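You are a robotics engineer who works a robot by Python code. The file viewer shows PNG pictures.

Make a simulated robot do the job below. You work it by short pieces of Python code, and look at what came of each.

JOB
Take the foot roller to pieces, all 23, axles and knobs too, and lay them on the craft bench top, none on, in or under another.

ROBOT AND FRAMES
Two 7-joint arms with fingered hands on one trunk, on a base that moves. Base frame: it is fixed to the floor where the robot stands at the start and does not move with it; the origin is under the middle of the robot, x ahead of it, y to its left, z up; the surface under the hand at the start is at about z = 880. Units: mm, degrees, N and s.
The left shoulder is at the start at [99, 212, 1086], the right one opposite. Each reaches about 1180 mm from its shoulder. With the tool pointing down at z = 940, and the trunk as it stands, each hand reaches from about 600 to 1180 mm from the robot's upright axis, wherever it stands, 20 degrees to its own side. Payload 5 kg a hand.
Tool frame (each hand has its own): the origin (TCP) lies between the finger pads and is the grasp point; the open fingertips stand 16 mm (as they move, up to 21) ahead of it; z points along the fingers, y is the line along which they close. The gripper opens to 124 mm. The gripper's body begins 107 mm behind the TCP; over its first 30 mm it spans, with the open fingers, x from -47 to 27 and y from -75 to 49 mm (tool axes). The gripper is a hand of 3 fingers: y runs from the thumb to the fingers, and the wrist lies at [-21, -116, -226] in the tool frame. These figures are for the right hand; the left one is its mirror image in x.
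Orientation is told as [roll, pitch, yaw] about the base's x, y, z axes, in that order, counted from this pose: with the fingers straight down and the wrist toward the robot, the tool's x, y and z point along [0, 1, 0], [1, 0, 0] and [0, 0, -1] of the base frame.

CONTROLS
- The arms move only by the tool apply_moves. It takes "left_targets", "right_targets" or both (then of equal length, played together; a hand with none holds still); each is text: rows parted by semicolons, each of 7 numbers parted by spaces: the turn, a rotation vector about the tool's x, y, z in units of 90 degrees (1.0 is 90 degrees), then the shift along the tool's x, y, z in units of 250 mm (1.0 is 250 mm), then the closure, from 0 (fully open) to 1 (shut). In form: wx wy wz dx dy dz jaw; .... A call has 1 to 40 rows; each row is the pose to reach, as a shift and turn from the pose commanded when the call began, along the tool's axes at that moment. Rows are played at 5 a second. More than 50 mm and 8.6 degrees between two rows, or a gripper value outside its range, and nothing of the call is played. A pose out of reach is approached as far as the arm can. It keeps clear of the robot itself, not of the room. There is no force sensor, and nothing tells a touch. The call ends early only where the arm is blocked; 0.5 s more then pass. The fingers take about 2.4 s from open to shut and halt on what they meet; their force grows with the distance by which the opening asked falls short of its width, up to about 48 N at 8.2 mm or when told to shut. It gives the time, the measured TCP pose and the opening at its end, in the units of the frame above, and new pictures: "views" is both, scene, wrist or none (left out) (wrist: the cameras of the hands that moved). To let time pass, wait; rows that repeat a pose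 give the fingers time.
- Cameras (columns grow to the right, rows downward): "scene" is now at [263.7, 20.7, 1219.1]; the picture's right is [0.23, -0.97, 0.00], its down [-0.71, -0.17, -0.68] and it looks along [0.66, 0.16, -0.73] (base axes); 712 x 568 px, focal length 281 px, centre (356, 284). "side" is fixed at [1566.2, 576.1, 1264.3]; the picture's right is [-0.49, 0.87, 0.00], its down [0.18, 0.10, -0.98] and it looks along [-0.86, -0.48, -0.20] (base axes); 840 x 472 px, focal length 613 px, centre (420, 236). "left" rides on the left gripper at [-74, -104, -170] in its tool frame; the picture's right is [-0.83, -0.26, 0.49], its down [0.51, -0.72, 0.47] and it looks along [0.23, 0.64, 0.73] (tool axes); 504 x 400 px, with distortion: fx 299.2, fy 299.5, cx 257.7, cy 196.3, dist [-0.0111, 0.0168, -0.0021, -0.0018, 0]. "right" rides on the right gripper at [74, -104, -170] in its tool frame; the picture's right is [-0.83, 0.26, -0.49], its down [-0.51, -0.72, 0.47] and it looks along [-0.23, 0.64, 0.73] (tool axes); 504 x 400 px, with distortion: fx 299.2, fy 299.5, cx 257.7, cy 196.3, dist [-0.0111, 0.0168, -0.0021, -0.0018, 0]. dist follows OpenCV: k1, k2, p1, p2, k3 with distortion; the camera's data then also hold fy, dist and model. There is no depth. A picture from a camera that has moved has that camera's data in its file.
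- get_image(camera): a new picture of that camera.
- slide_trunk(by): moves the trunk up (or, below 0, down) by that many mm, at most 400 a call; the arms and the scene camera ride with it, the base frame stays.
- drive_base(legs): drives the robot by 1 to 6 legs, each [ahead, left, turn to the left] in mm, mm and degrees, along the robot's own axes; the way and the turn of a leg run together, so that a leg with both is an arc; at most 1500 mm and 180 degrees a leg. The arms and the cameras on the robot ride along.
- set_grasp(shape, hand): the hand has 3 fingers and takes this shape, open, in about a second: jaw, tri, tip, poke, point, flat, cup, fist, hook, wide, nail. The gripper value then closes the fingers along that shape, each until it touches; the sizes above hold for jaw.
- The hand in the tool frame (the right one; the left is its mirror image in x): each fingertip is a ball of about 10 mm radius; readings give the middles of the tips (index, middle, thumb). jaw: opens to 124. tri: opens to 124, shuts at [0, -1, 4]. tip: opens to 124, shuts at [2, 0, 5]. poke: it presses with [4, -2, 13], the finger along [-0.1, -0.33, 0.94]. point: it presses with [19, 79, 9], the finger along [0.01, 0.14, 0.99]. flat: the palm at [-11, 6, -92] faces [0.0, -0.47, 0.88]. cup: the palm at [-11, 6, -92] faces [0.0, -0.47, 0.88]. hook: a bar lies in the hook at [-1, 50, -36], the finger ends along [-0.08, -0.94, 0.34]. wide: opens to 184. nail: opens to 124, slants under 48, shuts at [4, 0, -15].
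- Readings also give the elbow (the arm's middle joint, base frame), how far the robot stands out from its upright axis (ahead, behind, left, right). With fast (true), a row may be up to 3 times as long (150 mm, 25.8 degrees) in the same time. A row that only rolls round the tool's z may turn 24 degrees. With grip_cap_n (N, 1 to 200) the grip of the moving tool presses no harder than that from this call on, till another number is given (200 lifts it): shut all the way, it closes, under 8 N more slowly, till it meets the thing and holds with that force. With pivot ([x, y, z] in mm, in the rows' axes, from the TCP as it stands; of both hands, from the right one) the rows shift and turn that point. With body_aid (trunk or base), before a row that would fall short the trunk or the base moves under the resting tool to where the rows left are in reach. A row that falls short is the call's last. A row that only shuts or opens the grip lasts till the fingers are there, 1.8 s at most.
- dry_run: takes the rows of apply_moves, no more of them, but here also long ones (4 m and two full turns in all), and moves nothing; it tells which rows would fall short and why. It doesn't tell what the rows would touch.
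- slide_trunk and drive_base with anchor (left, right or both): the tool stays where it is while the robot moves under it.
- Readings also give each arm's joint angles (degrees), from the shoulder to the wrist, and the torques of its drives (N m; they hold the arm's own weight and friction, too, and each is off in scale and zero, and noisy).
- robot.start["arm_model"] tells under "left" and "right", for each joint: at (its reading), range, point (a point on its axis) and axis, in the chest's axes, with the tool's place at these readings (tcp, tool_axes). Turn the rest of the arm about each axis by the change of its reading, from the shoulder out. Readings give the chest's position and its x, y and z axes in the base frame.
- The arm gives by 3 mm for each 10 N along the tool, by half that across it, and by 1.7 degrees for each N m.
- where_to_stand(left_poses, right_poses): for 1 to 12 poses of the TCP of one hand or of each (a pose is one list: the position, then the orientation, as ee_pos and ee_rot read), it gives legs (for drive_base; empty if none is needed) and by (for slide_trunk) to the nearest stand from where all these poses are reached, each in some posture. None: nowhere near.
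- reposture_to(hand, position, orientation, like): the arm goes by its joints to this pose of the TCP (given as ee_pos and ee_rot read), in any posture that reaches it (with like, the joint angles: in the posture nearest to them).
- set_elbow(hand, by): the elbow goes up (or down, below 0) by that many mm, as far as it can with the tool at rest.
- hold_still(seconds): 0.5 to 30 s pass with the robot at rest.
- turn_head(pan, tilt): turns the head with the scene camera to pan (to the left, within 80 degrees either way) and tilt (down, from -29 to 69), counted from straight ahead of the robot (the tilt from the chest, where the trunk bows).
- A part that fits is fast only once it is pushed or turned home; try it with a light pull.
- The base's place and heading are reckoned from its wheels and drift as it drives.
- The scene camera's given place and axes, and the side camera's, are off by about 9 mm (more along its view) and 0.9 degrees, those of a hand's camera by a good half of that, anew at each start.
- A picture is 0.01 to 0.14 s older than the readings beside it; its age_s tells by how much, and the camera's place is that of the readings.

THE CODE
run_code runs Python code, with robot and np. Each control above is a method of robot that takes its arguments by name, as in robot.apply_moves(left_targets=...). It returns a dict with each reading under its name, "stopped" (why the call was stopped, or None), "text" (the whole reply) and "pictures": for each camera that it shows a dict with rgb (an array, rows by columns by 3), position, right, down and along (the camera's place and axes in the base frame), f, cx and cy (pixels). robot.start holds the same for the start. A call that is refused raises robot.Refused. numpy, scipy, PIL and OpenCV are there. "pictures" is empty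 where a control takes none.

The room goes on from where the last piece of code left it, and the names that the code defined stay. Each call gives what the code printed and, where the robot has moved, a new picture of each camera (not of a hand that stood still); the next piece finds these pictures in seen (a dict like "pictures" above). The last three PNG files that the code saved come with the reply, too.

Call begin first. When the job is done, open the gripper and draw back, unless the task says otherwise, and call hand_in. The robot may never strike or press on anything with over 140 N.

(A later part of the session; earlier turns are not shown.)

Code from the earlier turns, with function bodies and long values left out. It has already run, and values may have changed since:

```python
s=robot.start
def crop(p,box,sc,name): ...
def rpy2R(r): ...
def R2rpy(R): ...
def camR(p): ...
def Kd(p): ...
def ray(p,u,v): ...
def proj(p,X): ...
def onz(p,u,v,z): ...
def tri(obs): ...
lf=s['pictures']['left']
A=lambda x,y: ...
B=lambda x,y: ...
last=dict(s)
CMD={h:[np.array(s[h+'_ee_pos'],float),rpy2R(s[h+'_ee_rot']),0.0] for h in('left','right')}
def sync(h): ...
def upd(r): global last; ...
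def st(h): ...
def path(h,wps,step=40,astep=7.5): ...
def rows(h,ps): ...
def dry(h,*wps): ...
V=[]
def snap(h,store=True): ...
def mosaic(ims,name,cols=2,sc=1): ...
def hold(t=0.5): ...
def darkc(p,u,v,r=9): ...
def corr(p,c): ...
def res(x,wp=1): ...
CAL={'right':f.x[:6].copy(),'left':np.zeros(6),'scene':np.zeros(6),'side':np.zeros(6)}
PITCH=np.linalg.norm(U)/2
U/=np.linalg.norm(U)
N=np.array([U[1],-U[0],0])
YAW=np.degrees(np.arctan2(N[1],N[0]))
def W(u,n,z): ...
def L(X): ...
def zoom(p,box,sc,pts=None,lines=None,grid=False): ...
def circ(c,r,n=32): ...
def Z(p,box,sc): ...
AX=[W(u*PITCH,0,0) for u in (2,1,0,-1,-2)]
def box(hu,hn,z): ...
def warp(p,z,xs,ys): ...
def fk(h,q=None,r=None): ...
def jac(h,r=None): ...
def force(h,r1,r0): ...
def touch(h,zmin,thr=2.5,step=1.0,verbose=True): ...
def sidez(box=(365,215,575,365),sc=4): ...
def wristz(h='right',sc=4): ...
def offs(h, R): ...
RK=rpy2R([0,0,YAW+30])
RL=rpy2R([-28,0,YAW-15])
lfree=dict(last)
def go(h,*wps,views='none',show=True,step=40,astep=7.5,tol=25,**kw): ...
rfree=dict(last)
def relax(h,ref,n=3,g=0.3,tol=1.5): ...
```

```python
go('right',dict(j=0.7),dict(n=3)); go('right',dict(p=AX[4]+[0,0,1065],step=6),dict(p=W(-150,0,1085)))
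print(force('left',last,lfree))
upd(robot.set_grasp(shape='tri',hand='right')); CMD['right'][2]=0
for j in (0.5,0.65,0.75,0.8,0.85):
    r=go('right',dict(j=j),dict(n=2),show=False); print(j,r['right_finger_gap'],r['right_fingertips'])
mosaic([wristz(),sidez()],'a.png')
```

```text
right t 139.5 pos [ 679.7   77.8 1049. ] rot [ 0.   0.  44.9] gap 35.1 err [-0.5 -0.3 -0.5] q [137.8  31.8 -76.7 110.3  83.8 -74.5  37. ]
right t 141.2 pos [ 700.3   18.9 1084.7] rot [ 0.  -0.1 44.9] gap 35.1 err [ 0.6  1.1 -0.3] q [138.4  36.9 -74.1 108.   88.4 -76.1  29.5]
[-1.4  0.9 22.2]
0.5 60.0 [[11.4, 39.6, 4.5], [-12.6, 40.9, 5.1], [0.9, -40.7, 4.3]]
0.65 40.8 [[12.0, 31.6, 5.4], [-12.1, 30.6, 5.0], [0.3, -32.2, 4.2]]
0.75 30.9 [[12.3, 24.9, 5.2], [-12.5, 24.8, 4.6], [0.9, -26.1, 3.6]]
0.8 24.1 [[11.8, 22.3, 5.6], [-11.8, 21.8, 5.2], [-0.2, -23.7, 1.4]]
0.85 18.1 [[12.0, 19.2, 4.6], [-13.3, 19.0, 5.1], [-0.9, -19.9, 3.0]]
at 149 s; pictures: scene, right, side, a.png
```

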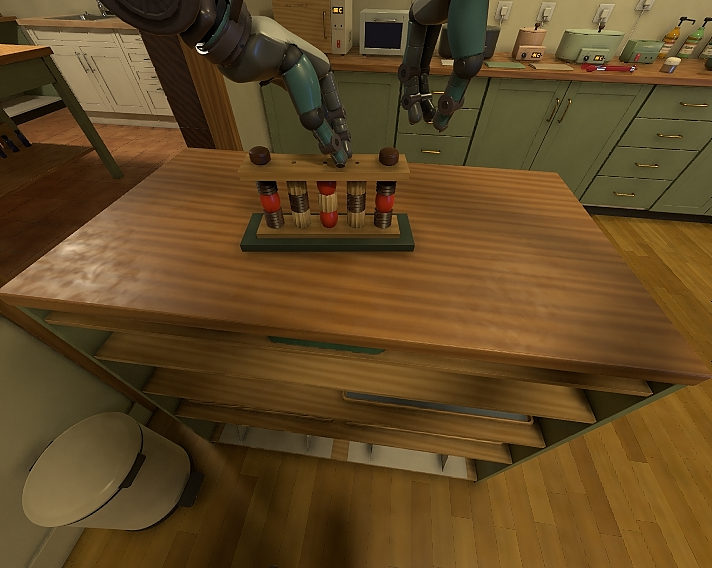

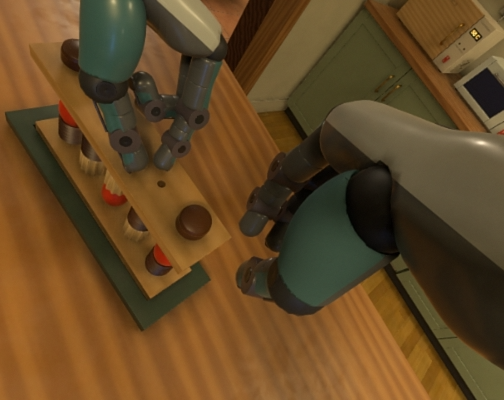

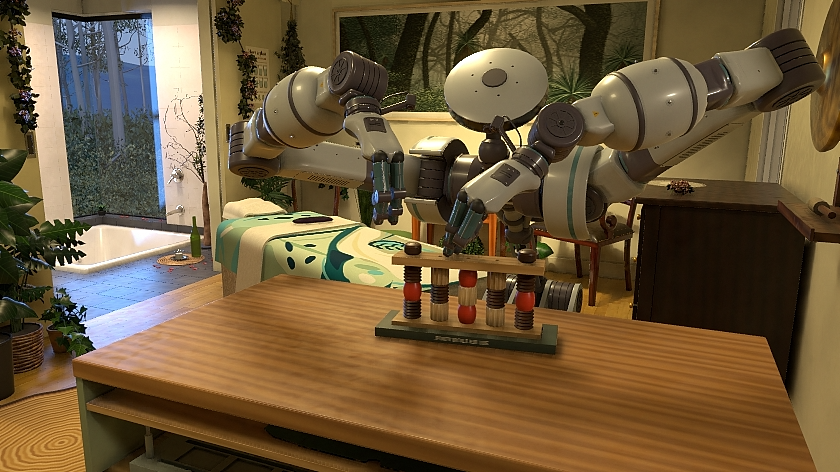

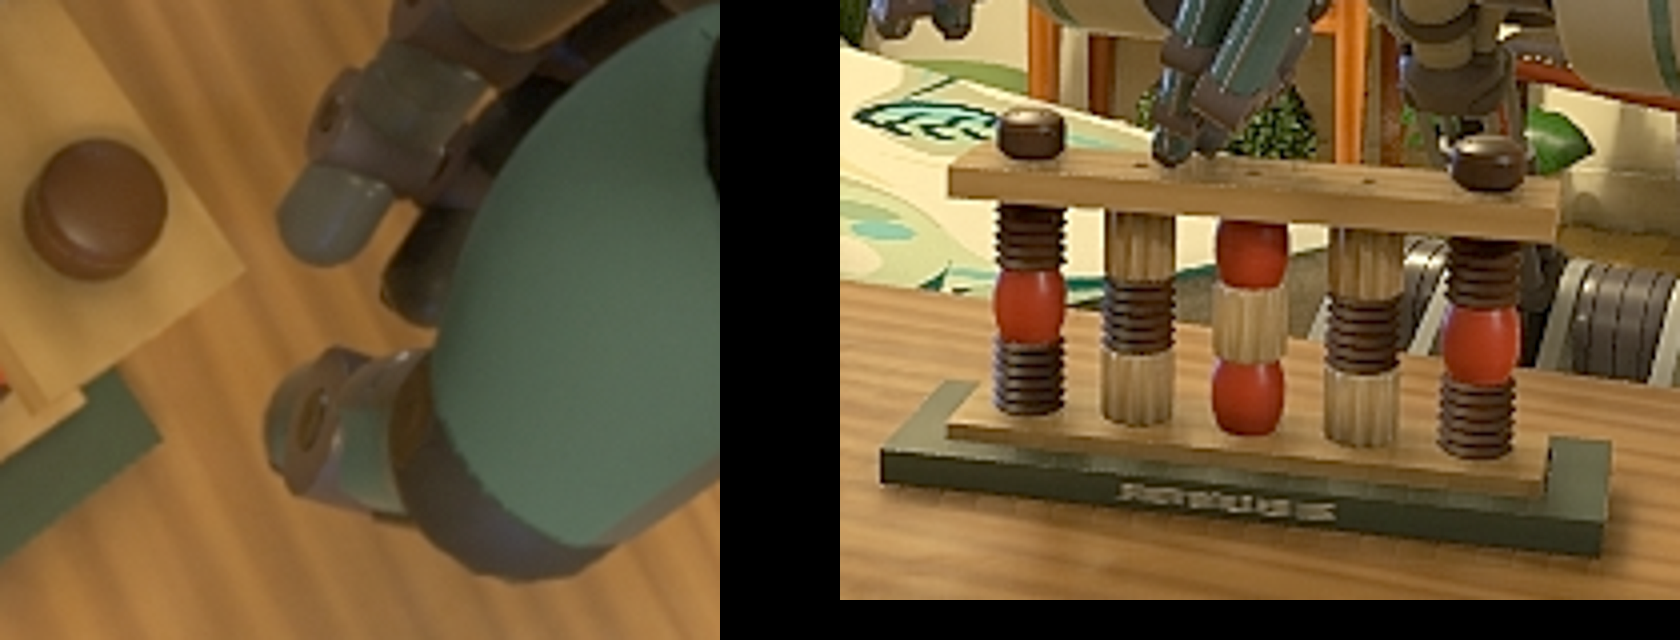

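```python
def csnap(h): return corr(snap(h,False),CAL[h])
p=csnap('right')
print(L(onz(p,*darkc(p,161,184,7),1018.8)))
K5=AX[4]-1.0*U
ln=[circ(K5+[0,0,z],14) for z in (1022,1034)]
w=zoom(p,(140,170,260,280),6,lines=ln)
go('right',dict(j=0.64),dict(p=K5-1.5*RK[:,1]+[0,0,1065]),dict(p=K5-1.5*RK[:,1]+[0,0,1040],step=8),dict(d=[0,0,-6],step=1));rfree=dict(last)
w2=zoom(csnap('right'),(200,200,320,310),6,lines=ln)
go('right',dict(j=1.0),dict(n=8),grip_cap_n=25); print(last['right_fingertips'],force('right',last,rfree),force('left',last,lfree))
mosaic([w,w2,wristz(),sidez()],'a.png')
```

```text
[ -48.8    1.2 1018.8]
right t 152.6 pos [ 685.6   69.5 1034.6] rot [-0.2  0.1 44.9] gap 44.5 err [0.7 0.7 0.6] q [135.8  33.  -76.7 111.1  82.4 -73.8  36.2]
right t 155.6 pos [ 683.8   68.2 1034.9] rot [ 0.   0.2 44.8] gap 21.7 err [-1.1 -0.6  0.9] q [135.7  33.  -76.7 111.2  82.4 -73.9  36.3]
[[12.9, 18.6, 5.1], [-12.5, 22.1, 4.1], [0.8, -19.2, 2.8]] [-2.2  1.1 -0.9] [-0.8  1.9 21.5]
at 156 s; pictures: scene, right, side, a.png
```

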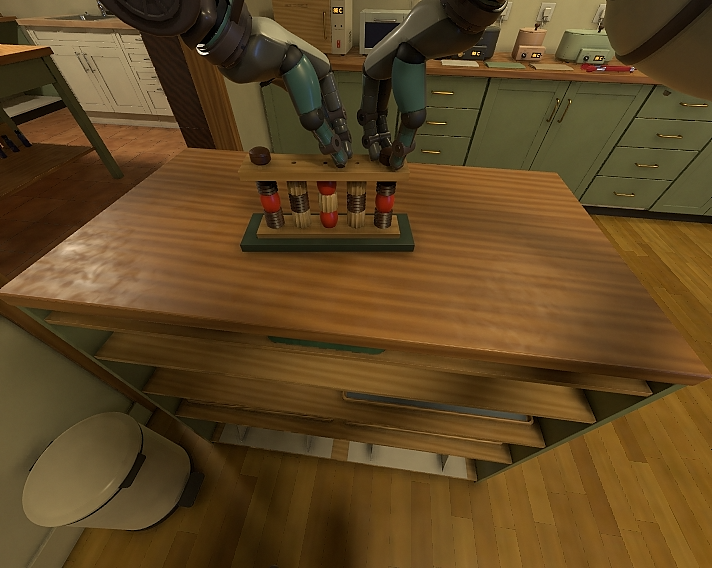

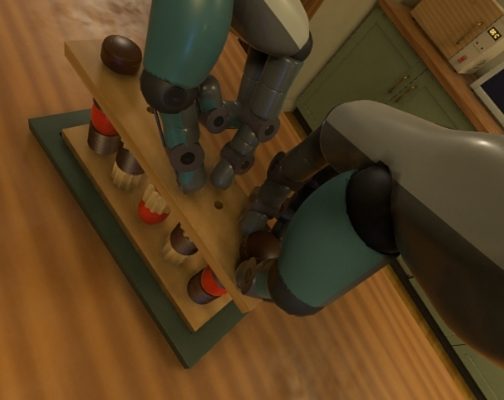

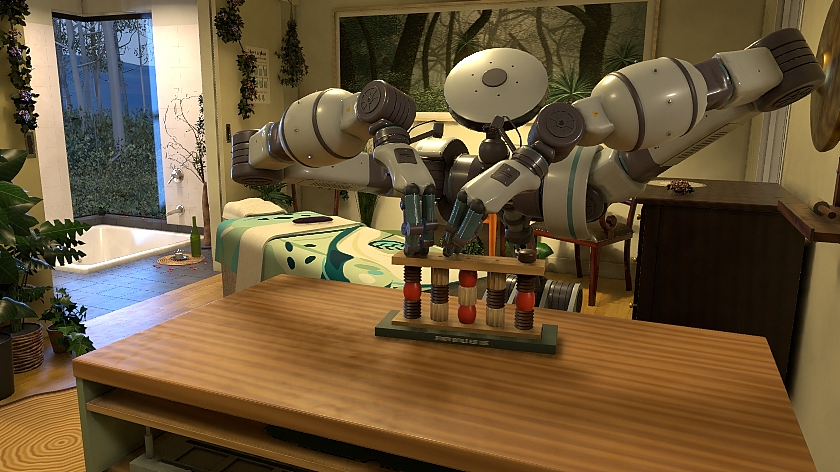

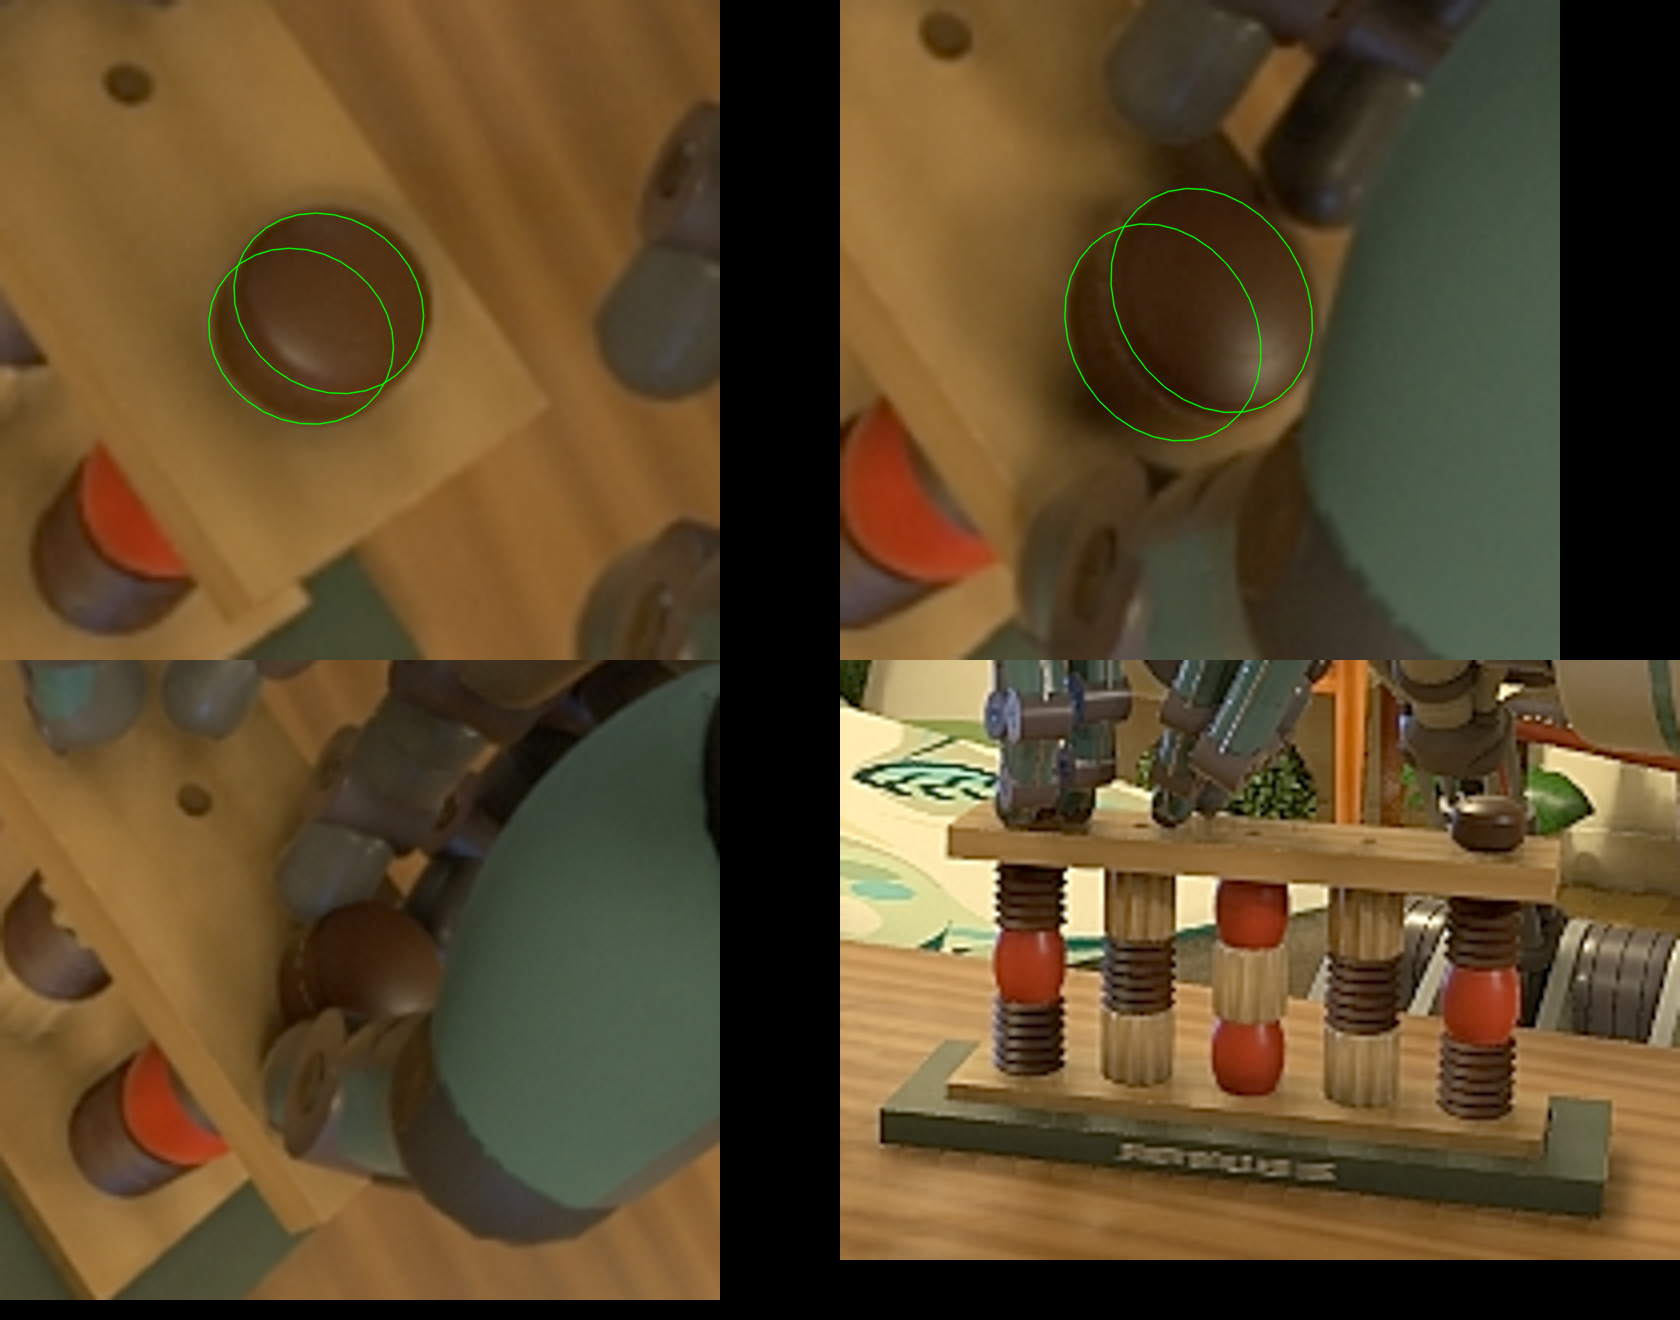

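```python
def pull(h,ref,n,step=1.0,fmax=20,oref=None,gaptol=4):
    o='left' if h=='right' else 'right'; g0=last[h+'_finger_gap']
    for i in range(n):
        r=go(h,dict(d=[0,0,step]),show=False);F=force(h,r,ref)
        print('%.1f'%CMD[h][0][2],r[h+'_ee_pos'],F,r[h+'_finger_gap'],*(['|',r[o+'_ee_pos'][2],force(o,r,oref)] if oref else []))
        if F[2]<-fmax or abs(r[h+'_finger_gap']-g0)>gaptol or np.hypot(*F[:2])>10: return False
    return True
pull('right',rfree,16,oref=lfree)
mosaic([wristz(),sidez()],'a.png')
```

```text
1035.0 [683.7, 68.1, 1035.0] [-1.2  1.7 -3. ] 21.6 | 1034.0 [-1.   0.9 20.8]
1036.0 [683.7, 68.0, 1035.4] [-2.   1.2 -5.6] 21.1 | 1034.0 [-1.3  1.3 21.5]
1037.0 [683.9, 68.4, 1034.5] [-2.1  1.9 -8.1] 21.1 | 1034.1 [-1.   1.1 21.2]
1038.0 [683.9, 68.4, 1034.5] [-2.3  1.6 -7.6] 21.1 | 1034.4 [-2.9  3.4 23.4]
1039.0 [684.1, 68.6, 1034.8] [-2.   0.3 -9.9] 21.4 | 1034.1 [-1.4  1.9 22.1]
1040.0 [684.1, 69.6, 1035.9] [ -3.5   1.4 -12.7] 21.0 | 1034.1 [-3.4  2.9 23.2]
1041.0 [681.8, 69.4, 1044.4] [-2.3  1.4  3.2] 18.3 | 1033.9 [-1.2  2.1 20.3]
1042.0 [683.4, 70.1, 1045.4] [-2.6  1.8  4.5] 17.5 | 1034.0 [-0.7  1.5 20.6]
at 160 s; pictures: scene, right, side, a.png
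```

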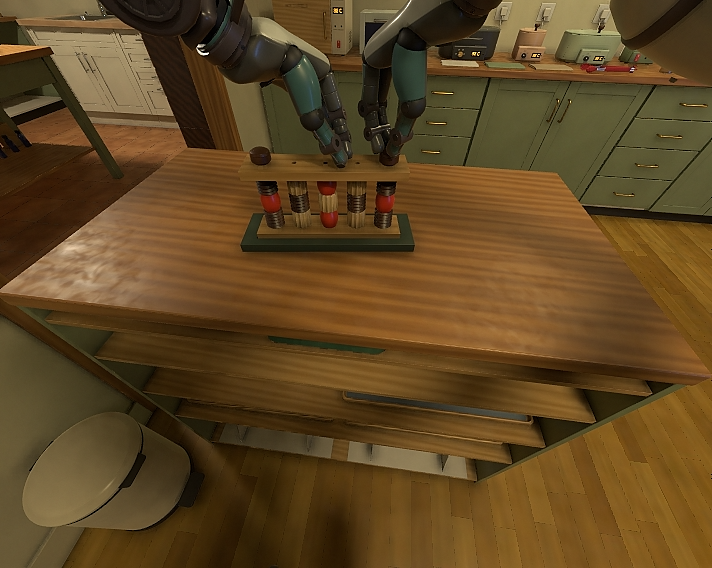

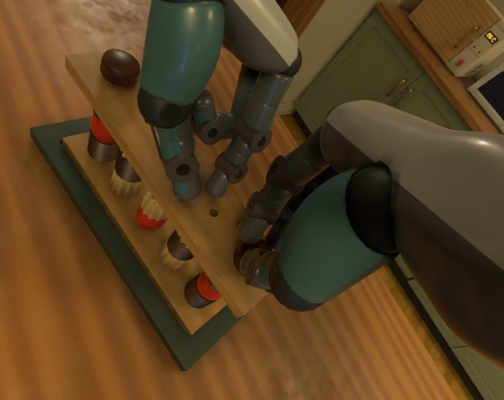

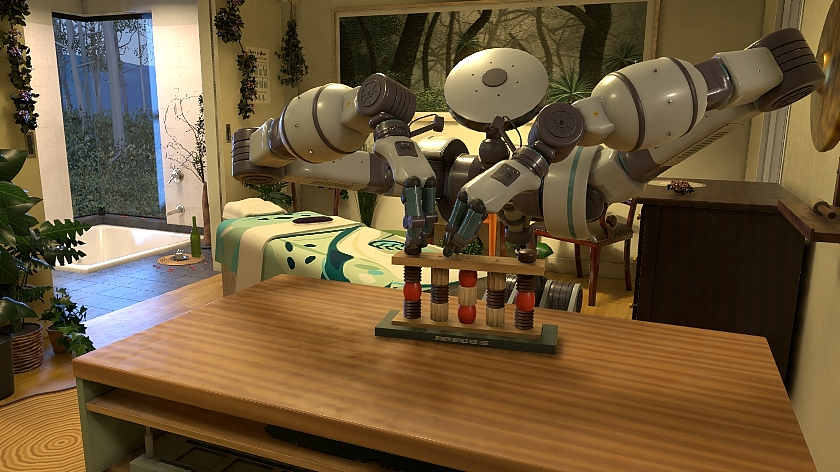

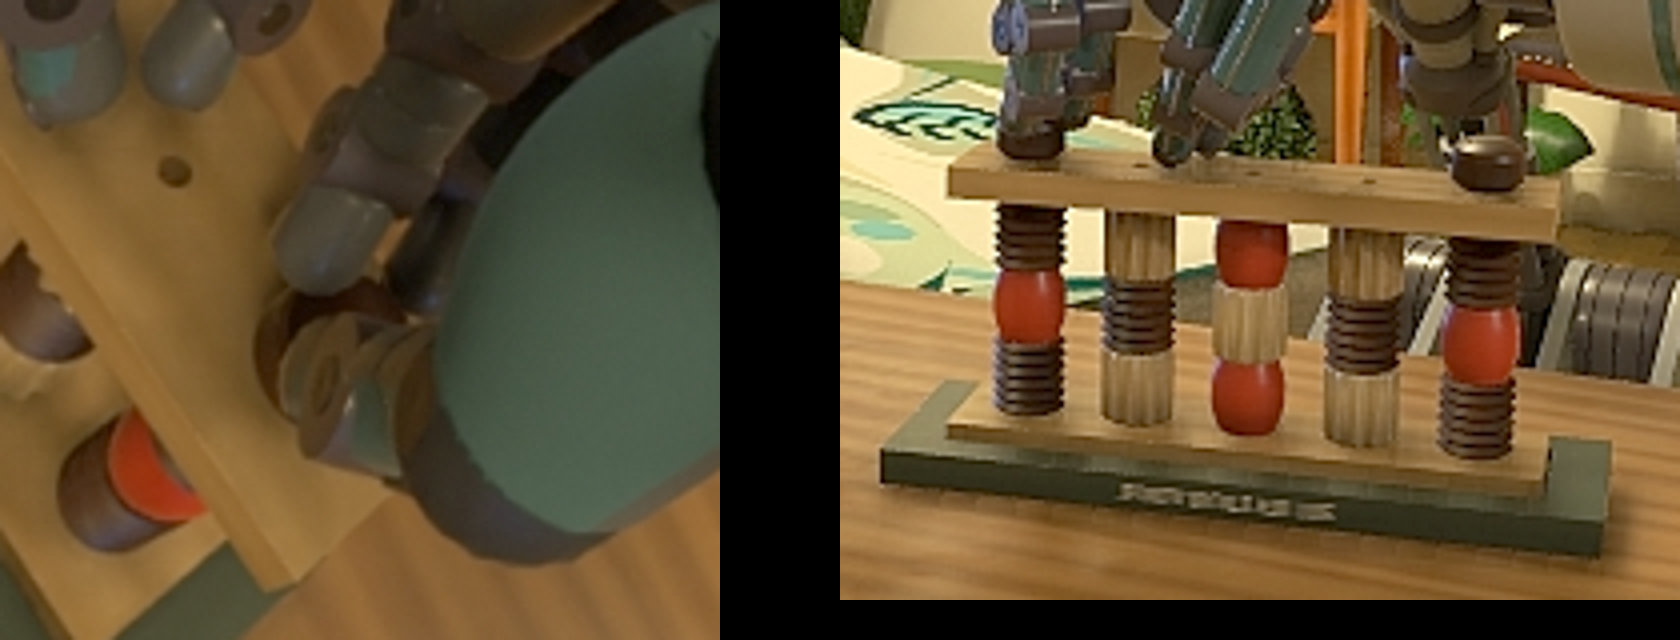

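```python
def wrench(h,r1,r0):
    tcp,Rt,P,Ax=fk(h,r=r1); J=np.vstack([np.cross(Ax,tcp-P).T/1000,Ax.T])
    d=np.array(r1[h+'_joint torques'])-np.array(r0[h+'_joint torques']); w=1/np.array([.25,.3,.15,.2,.05,.05,.03])
    A=np.vstack([J.T*w[:,None],np.diag([.01,.01,.01,5,5,.1])])
    return -np.linalg.lstsq(A,np.r_[d*w,np.zeros(6)],rcond=None)[0]
def Ry(a): return rpy2R([0,0,YAW+a])
K5=AX[4]-1.2*U+0.5*N
def kp(K,a,z): return dict(p=K-1.5*Ry(a)[:,1]+[0,0,z],R=Ry(a))
go('right',dict(j=0.64),dict(n=2)); go('right',kp(K5,20,1045),kp(K5,20,1034),step=3)
im0=zoom(csnap('right'),(220,215,300,285),9)
angs=[23,26,30,35,40,45]; ref=[]
for a_ in angs: ref.append(go('right',kp(K5,a_,1034),show=False))
go('right',kp(K5,20,1034),astep=4)
go('right',dict(j=1.0),dict(n=8),grip_cap_n=25)
np.set_printoptions(precision=2)
for a_,r0 in zip(angs,ref):
    r=go('right',kp(K5,a_,1034),show=False); print(a_,r['right_ee_rot'][2]-r0['right_ee_rot'][2],wrench('right',r,r0),r['right_finger_gap'],r['right_fingertips'])
np.set_printoptions(precision=1)
go('right',dict(j=0.64),dict(n=2)); go('right',kp(K5,20,1034),astep=4)
mosaic([im0,zoom(csnap('right'),(220,215,300,285),9)],'a.png')
```

```text
right t 161.6 pos [ 684.6   68.1 1042.1] rot [-0.2  0.  44.8] gap 47.1 err [-0.3 -0.7  0.1] q [136.2  32.8 -76.2 110.7  82.9 -74.4  36. ]
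right t 163.1 pos [ 684.7   67.6 1034.1] rot [ 0.   0.  34.9] gap 46.8 err [-0.6 -1.3  0.1] q [137.7  32.3 -78.8 112.5  78.2 -76.7  48.2]
right t 168.8 pos [ 685.4   67.4 1033.8] rot [ 0.  -0.2 34.8] gap 46.4 err [ 0.1 -1.5 -0.2] q [137.2  32.4 -78.5 112.8  77.6 -76.7  48.4]
right t 172.1 pos [ 682.3   67.7 1033.2] rot [ 0.1 -0.1 34.8] gap 24.4 err [-3.  -1.2 -0.8] q [137.2  32.4 -78.6 112.8  77.7 -76.8  48.4]
23 -0.4000000000000057 [-2.7  -0.73 -0.45 -0.32 -0.09 -0.17] 24.4 [[12.2, 20.7, 4.3], [-13.9, 21.6, 3.5], [0.5, -17.8, 2.9]]
26 -0.29999999999999716 [-3.36 -2.71  0.44 -0.03  0.33  0.05] 23.8 [[12.2, 20.7, 4.3], [-13.9, 21.6, 3.5], [0.5, -17.8, 2.9]]
30 -0.5 [-6.72 -3.85 -0.37 -0.12 -0.41 -0.36] 23.9 [[11.8, 20.3, 4.1], [-13.1, 20.7, 2.7], [1.9, -18.1, 3.1]]
35 -0.19999999999999574 [-7.74 -3.24 -0.18  0.25 -0.23 -0.17] 23.9 [[11.8, 20.3, 4.1], [-12.9, 22.3, 2.8], [3.0, -17.6, 3.9]]
40 -0.3999999999999986 [-7.66 -0.01 -0.05 -0.05 -0.07 -0.3 ] 23.9 [[11.5, 19.4, 3.4], [-12.4, 22.8, 3.4], [3.0, -17.6, 3.9]]
45 -0.3999999999999986 [-8.53 -1.39 -1.24  0.12  0.19 -0.03] 23.0 [[11.8, 17.7, 4.1], [-12.4, 22.8, 3.4], [3.2, -17.8, 3.2]]
right t 178.2 pos [ 686.1   68.8 1034.3] rot [-0.2 -0.1 59.7] gap 45.4 err [0.3 0.3 0.3] q [133.6  33.3 -74.7 107.7  90.6 -70.9  17.4]
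right t 180.1 pos [ 684.9   67.4 1033.6] rot [ 0.1 -0.2 35. ] gap 46.4 err [-0.4 -1.5 -0.4] q [138.7  32.6 -80.1 112.7  78.6 -75.5  48.4]
at 180 s; pictures: scene, right, side, a.png
```

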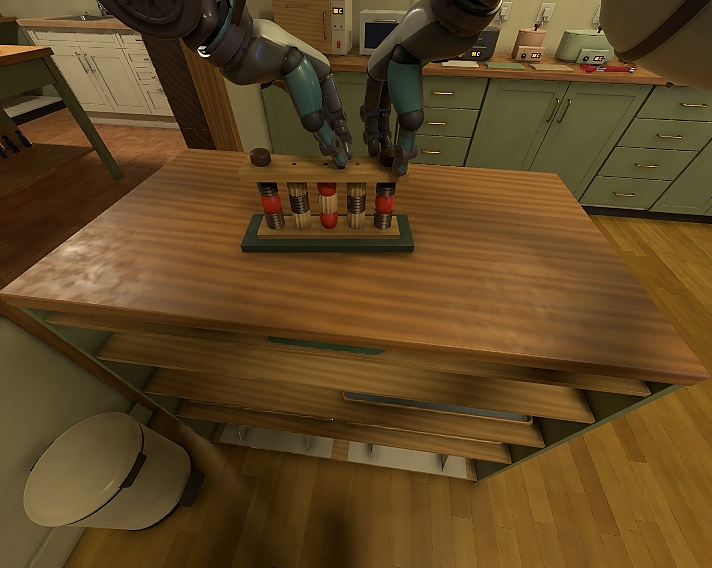

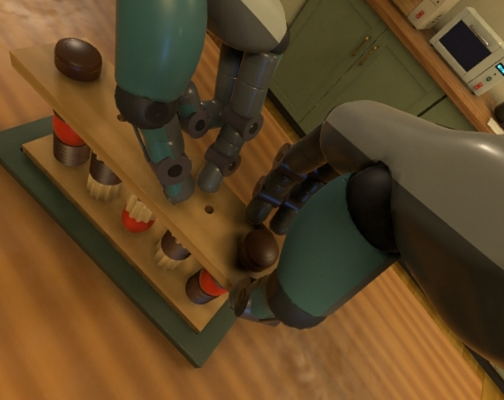

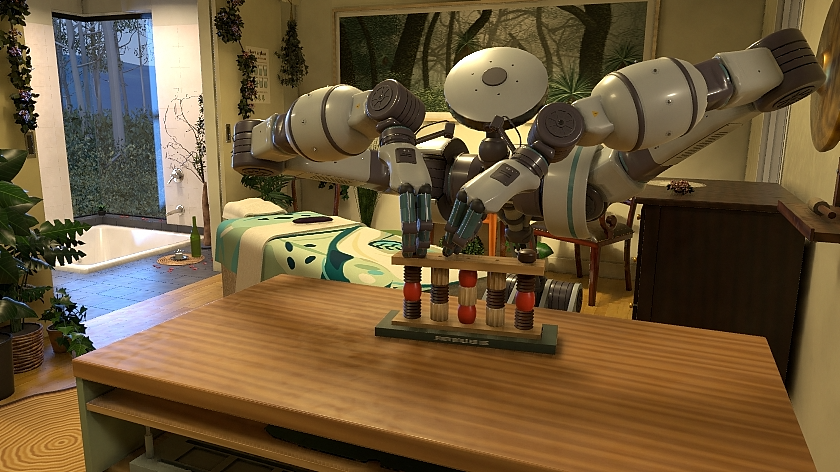

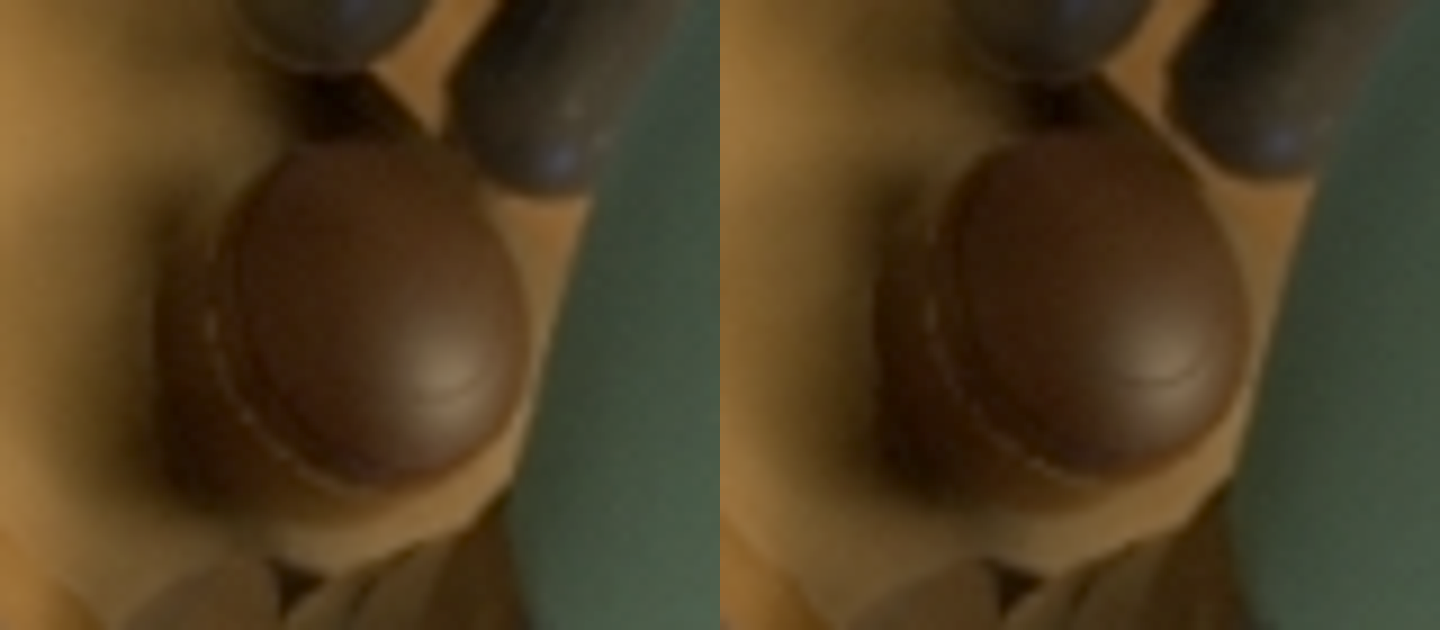

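```python
p=csnap('right'); h4=L(onz(p,*darkc(p,209,210,6),1018.8)); print('hole4',h4)
K5=W(h4[0]-PITCH,h4[1]-0.5,0)
w=zoom(p,(200,200,320,310),6,lines=[circ(K5+[0,0,z],14) for z in (1022,1034)])
go('left',dict(d=[0,0,-6],step=1.5)); print(force('left',last,lfree))
go('right',kp(K5,25,1036),kp(K5,25,1032),step=1);rfree=dict(last)
go('right',dict(j=1.0),dict(n=8),grip_cap_n=45); print(last['right_fingertips'],force('right',last,rfree))
pull('right',rfree,20,oref=lfree,fmax=28)
mosaic([w,wristz(),sidez()],'a.png')
```

```text
hole4 [ -48.3    0.4 1018.8]
left t 181.4 pos [ 665.7  138.2 1033.5] rot [-28.4  -0.1  -0.2] gap 3.9 err [-2.6  1.5 17. ] q [ 10.2 127.   34.9 126.7  92.2 -32.3  78.4]
[-1.3  2.9 29.6]
right t 183.0 pos [ 683.4   69.  1033.8] rot [ 0.  -0.3 39.7] gap 44.7 err [-1.3 -0.1  1.8] q [137.7  33.  -79.2 112.2  80.3 -73.8  42.9]
right t 186.1 pos [ 683.2   71.7 1033.3] rot [ 0.  -0.2 40. ] gap 14.6 err [-1.5  2.6  1.3] q [137.7  32.9 -79.2 112.2  80.3 -73.7  42.9]
[[12.6, 13.7, 4.9], [-10.6, 23.9, 5.0], [0.4, -19.3, 3.1]] [-4.2  6.6 -2. ]
1033.0 [681.1, 71.8, 1034.0] [-6.1  7.4 -3.1] 15.1 | 1033.5 [ 2.9 -2.1 28.1]
1034.0 [681.1, 71.8, 1034.0] [-6.2  7.2 -4.1] 15.0 | 1033.5 [ 1.9 -1.5 29.9]
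1035.0 [681.0, 71.8, 1034.1] [-5.5  8.3 -7.4] 15.0 | 1033.5 [ 1.7 -0.8 30.2]
1036.0 [681.3, 71.8, 1034.3] [-8.9  6.9 -8.1] 14.4 | 1033.5 [ 0.5  1.1 30.9]
at 188 s; pictures: scene, right, side, a.png
```

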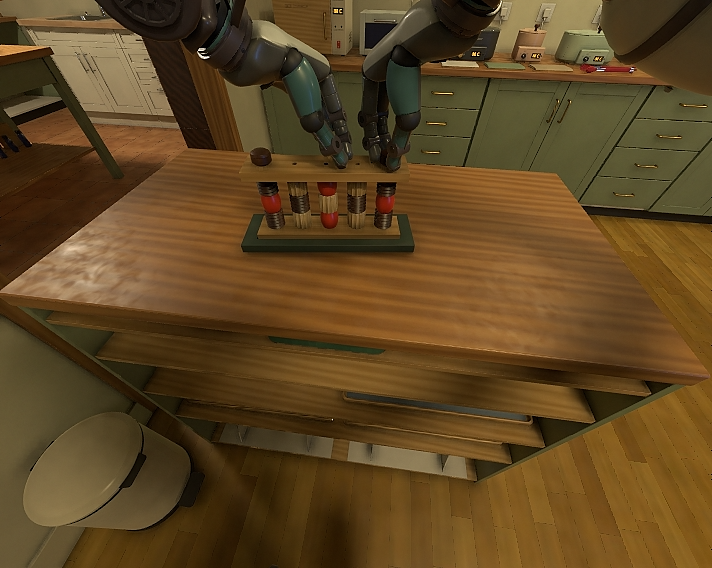

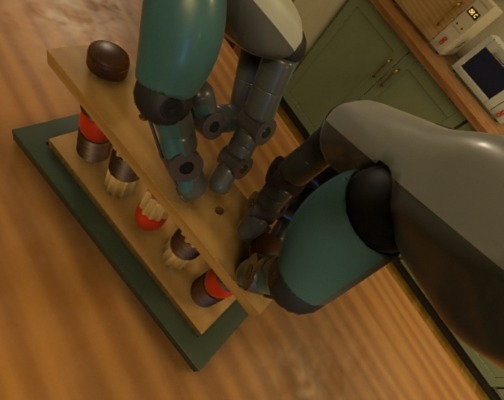

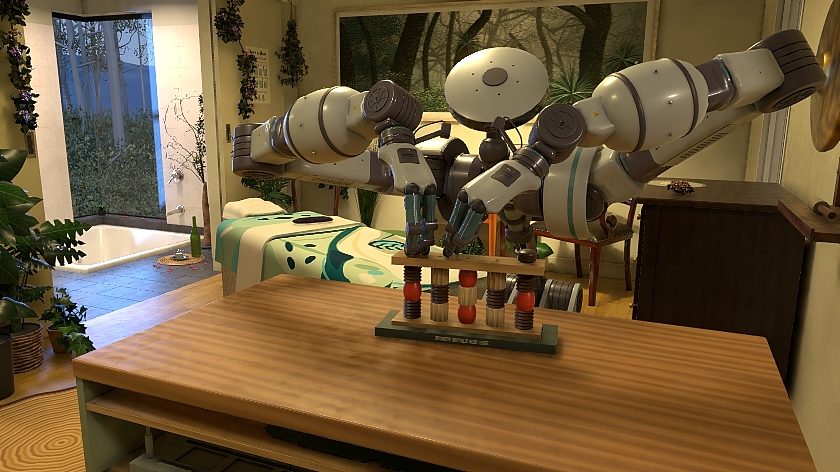

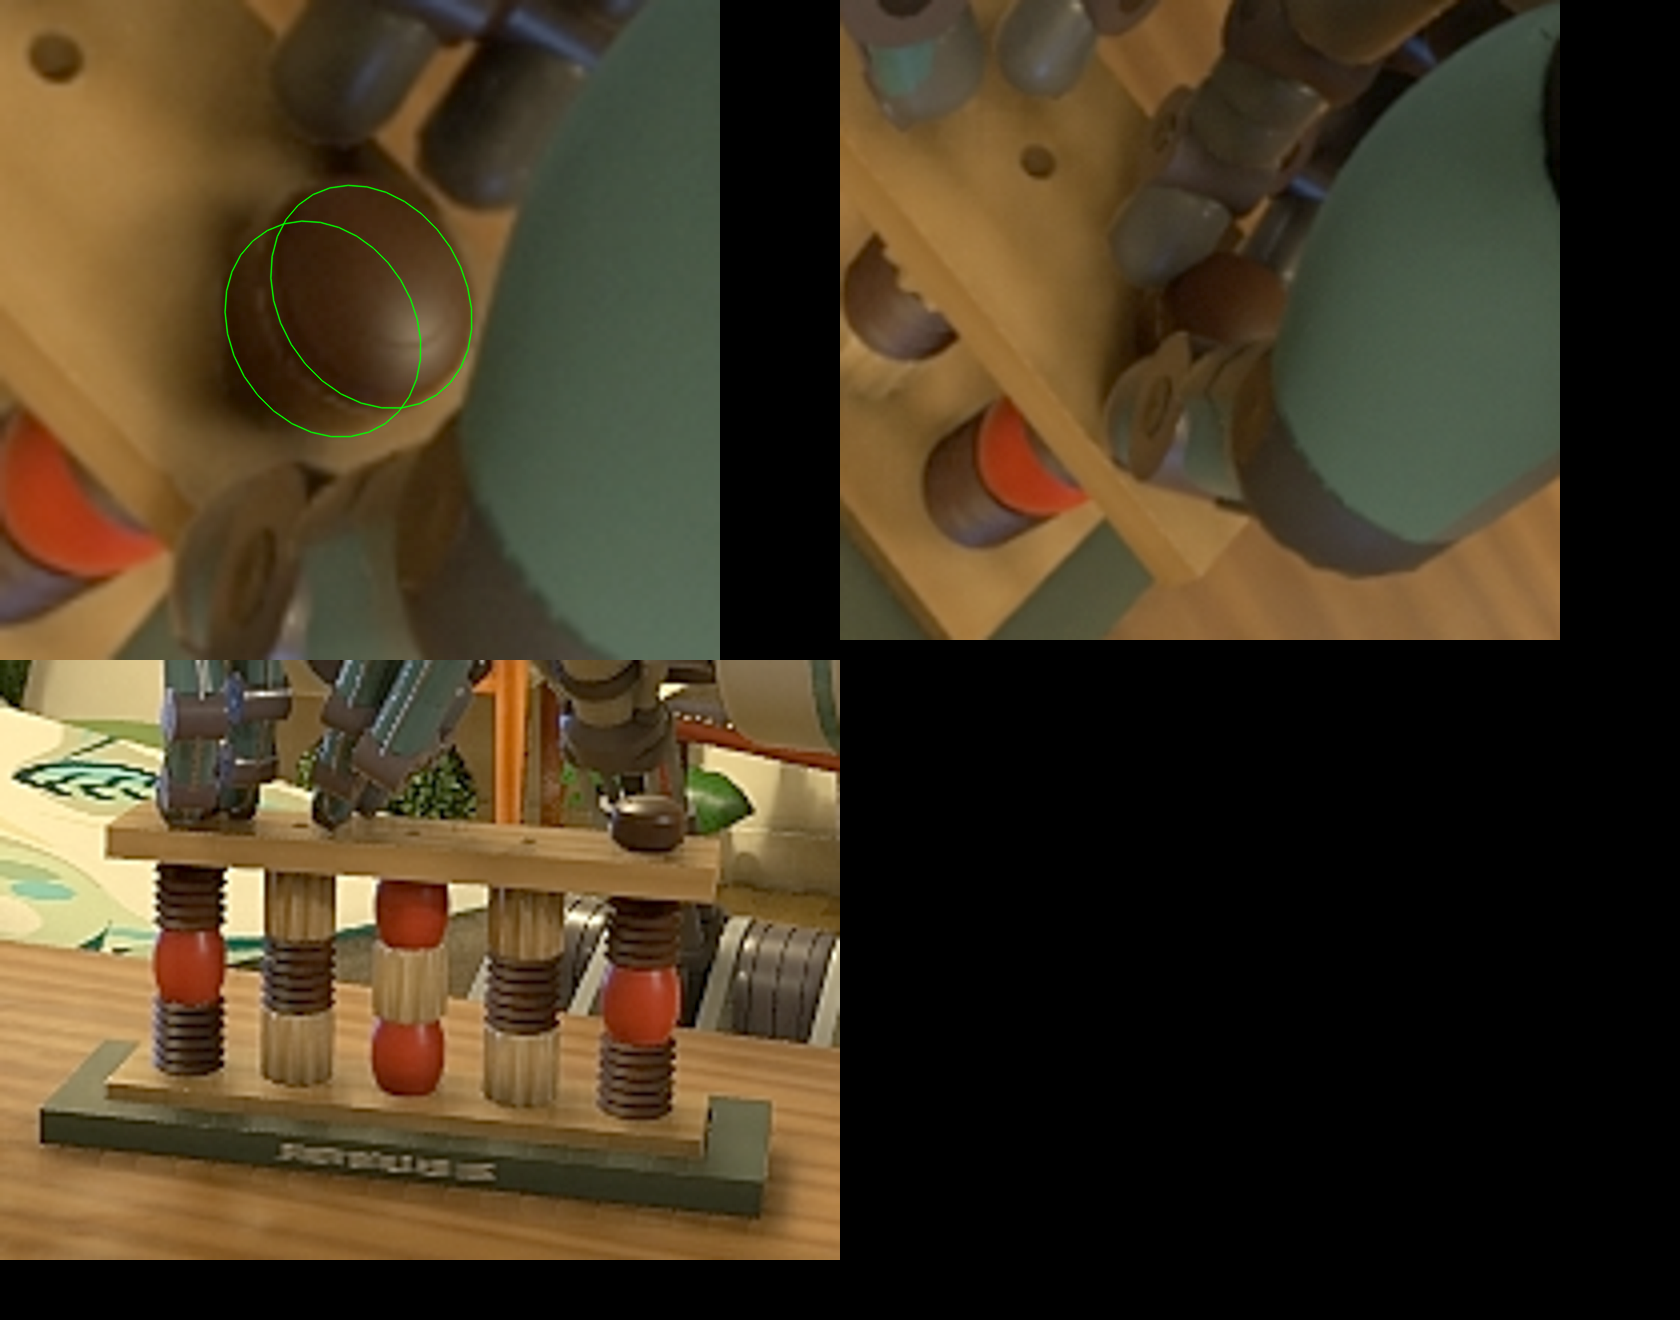

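```python
def pull(h,ref,n,step=1.0,fmax=20,oref=None,gaptol=4,lat=16):
    o='left' if h=='right' else 'right'; g0=last[h+'_finger_gap']
    for i in range(n):
        r=go(h,dict(d=[0,0,step]),show=False);F=force(h,r,ref)
        print('%.1f'%CMD[h][0][2],r[h+'_ee_pos'],F,r[h+'_finger_gap'],*(['|',r[o+'_ee_pos'][2],force(o,r,oref)] if oref else []))
        if F[2]<-fmax or abs(r[h+'_finger_gap']-g0)>gaptol or np.hypot(*F[:2])>lat: return False
    return True
pull('right',rfree,16,oref=lfree,fmax=28)
print(last['right_fingertips'])
mosaic([wristz(),sidez()],'a.png')
```

```text
1037.0 [681.3, 71.8, 1034.3] [-8.9  6.6 -8.2] 14.4 | 1033.5 [ 1.5 -0.2 31. ]
1038.0 [680.8, 71.9, 1034.7] [ -7.1   6.5 -11.4] 14.3 | 1034.2 [ 0.3  0.7 31.2]
1039.0 [681.3, 71.6, 1034.8] [ -7.3   7.9 -13. ] 14.2 | 1033.1 [ 1.6  0.5 30.4]
1040.0 [681.3, 71.6, 1034.9] [ -6.9   7.6 -13.2] 14.2 | 1033.1 [ 2.  -0.6 30. ]
1041.0 [681.1, 71.5, 1035.1] [ -4.9   8.2 -15.9] 14.1 | 1033.5 [ 1.5 -0.3 31.1]
1042.0 [682.4, 70.7, 1035.7] [ -7.    6.3 -17.3] 14.1 | 1033.5 [ 1.7  0.4 31. ]
1043.0 [680.0, 71.8, 1041.4] [-13.7  16.6   0.8] 14.0 | 1033.6 [ 4.2 -0.7 29.6]
[[12.1, 9.2, 2.4], [-12.1, 23.2, 5.1], [4.9, -12.0, 1.8]]
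at 192 s; pictures: scene, right, left, side, a.png
```

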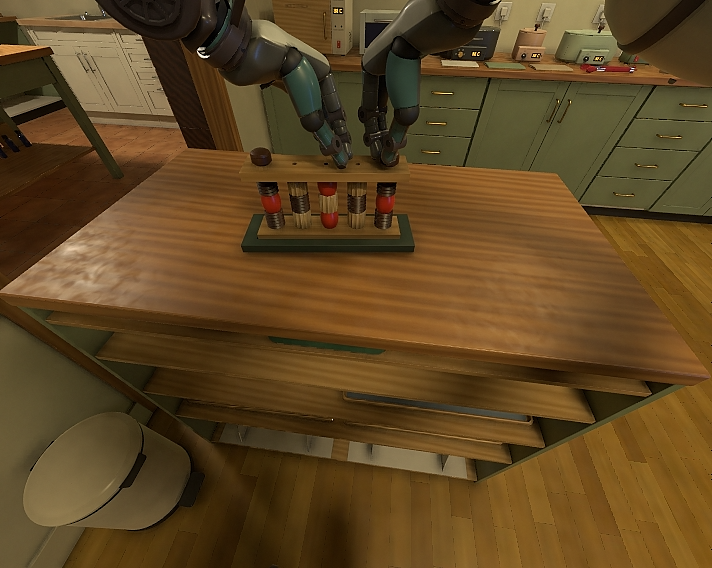

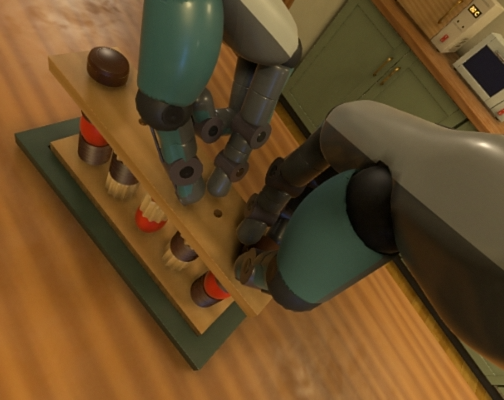

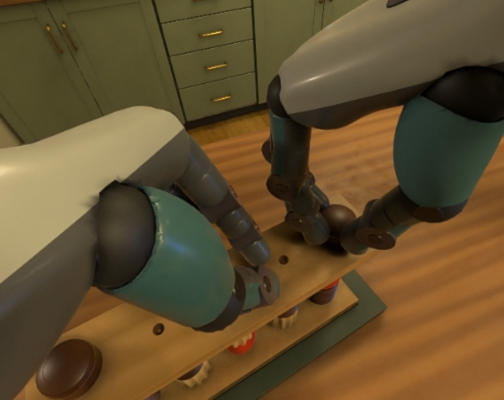

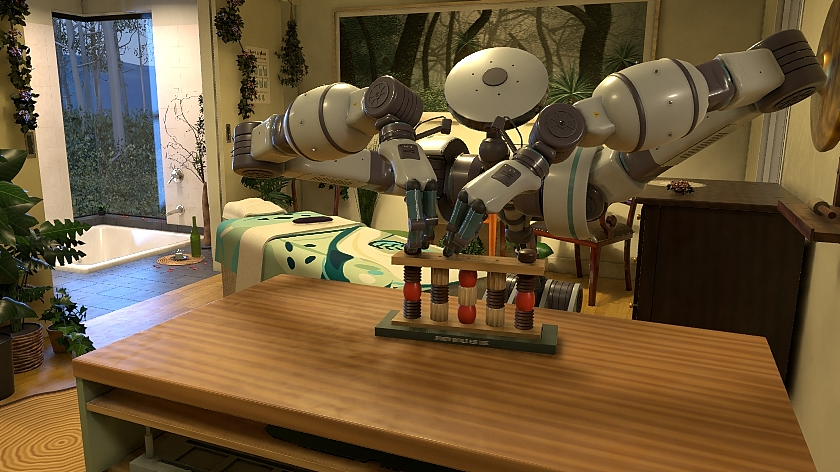

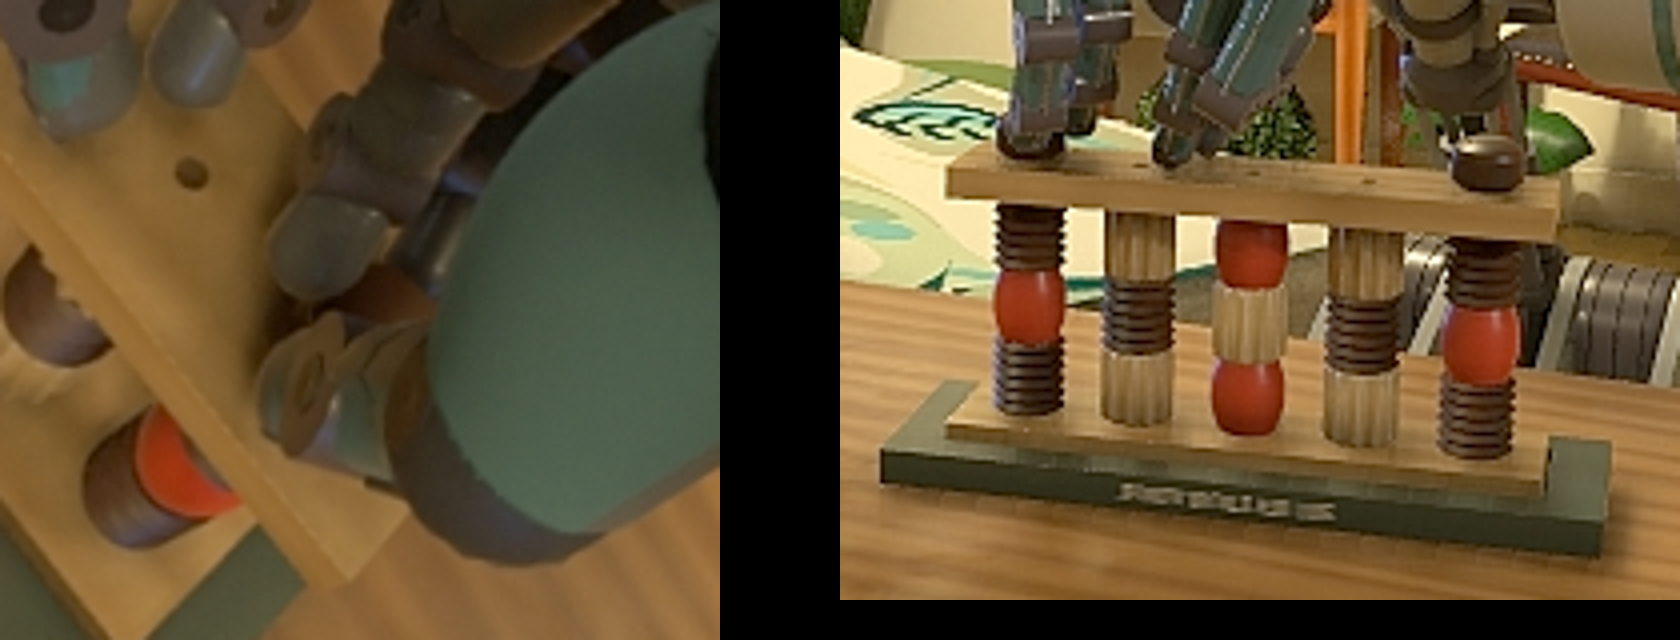

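```python
go('right',dict(j=0.64),dict(n=2)); go('right',dict(d=[0,0,30],step=8),dict(p=W(-200,0,1100)))
go('left',dict(d=[0,0,20],step=3),dict(d=[0,0,40],step=15),dict(p=W(200,30,1130)))
def campose(h,cpos,R):  # TCP position that puts the hand camera at cpos
    o=np.array([74,-104,-170.]) if h=='right' else np.array([-74,-104,-170.])
    return np.array(cpos)-R@o
CR={'right':V[1]['tR'].T@camR(V[1]),'left':rpy2R(s['left_ee_rot']).T@camR(lf)}
def inview(h,p,R,X):
    o=np.array([74,-104,-170.]) if h=='right' else np.array([-74,-104,-170.])
    Rc=R@CR[h]; q=dict(V[0]); q['position']=p+R@o; q['right'],q['down'],q['along']=Rc.T; return proj(q,X)[0], q['position']
KN=AX[4]+[0,0,1021]
for rpy,cp in [([0,-65,YAW+20],W(-120,-110,1030)),([0,-70,YAW],W(-130,-100,1028)),([60,-30,YAW],W(-170,-100,1030)),([30,-60,YAW],W(-140,-100,1030)),([0,-60,YAW+60],W(-200,-60,1030))]:
    R=rpy2R(rpy); p=campose('right',cp,R); print(rpy,'tcp',L(p),'wrist',L(p+R@[-21,-116,-226]),'thumb base',L(p+R@[0,-75,-110]),inview('right',p,R,KN)[0])
```

```text
right t 193.6 pos [ 682.9   68.7 1043.7] rot [ 0.  -0.1 39.9] gap 46.8 err [-1.8 -0.4  0.7] q [138.2  32.8 -78.6 111.7  81.2 -74.6  42.5]
right t 196.2 pos [ 713.4  -28.1 1101.3] rot [ 0.  -0.1 39.9] gap 46.7 err [0.9 2.4 1.3] q [140.4  41.  -74.6 107.5  89.2 -77.3  30.1]
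left t 199.9 pos [ 639.8  365.8 1129.4] rot [-28.3  -0.1  -0.1] gap 2.5 err [ 0.5  2.  -0.6] q [ 27.5 100.6  34.6 113.8 111.2 -62.4  40.5]
[0, -65, np.float64(34.80694075197731)] tcp [-121.8  101.4 1052.4] wrist [-228.4 -130.  1042.8] thumb base [-166.7  -22.1 1030.9] [173.  277.1]
[0, -70, np.float64(14.806940751977306)] tcp [-204.    95.3 1067.6] wrist [-225.  -156.7 1035.9] thumb base [-204.   -33.7 1034.7] [ -2.7 225.2]
[60, -30, np.float64(14.806940751977306)] tcp [-59.8  64.6 952.9] wrist [-266.   -83.3  977. ] thumb base [-155.   -27.8  963. ] [223. 175.]
[30, -60, np.float64(14.806940751977306)] tcp [-119.1  111.5 1028. ] wrist [-250.3 -106.9 1020.1] thumb base [-174.1   -8.5 1010.6] [160.4 256.3]
[0, -60, np.float64(74.80694075197731)] tcp [ -64.5  103.7 1035.1] wrist [-294.7   -5.  1047.6] thumb base [-179.4   37.3 1025.1] [150.8 230.9]
at 200 s; pictures: scene, right, left, side
```

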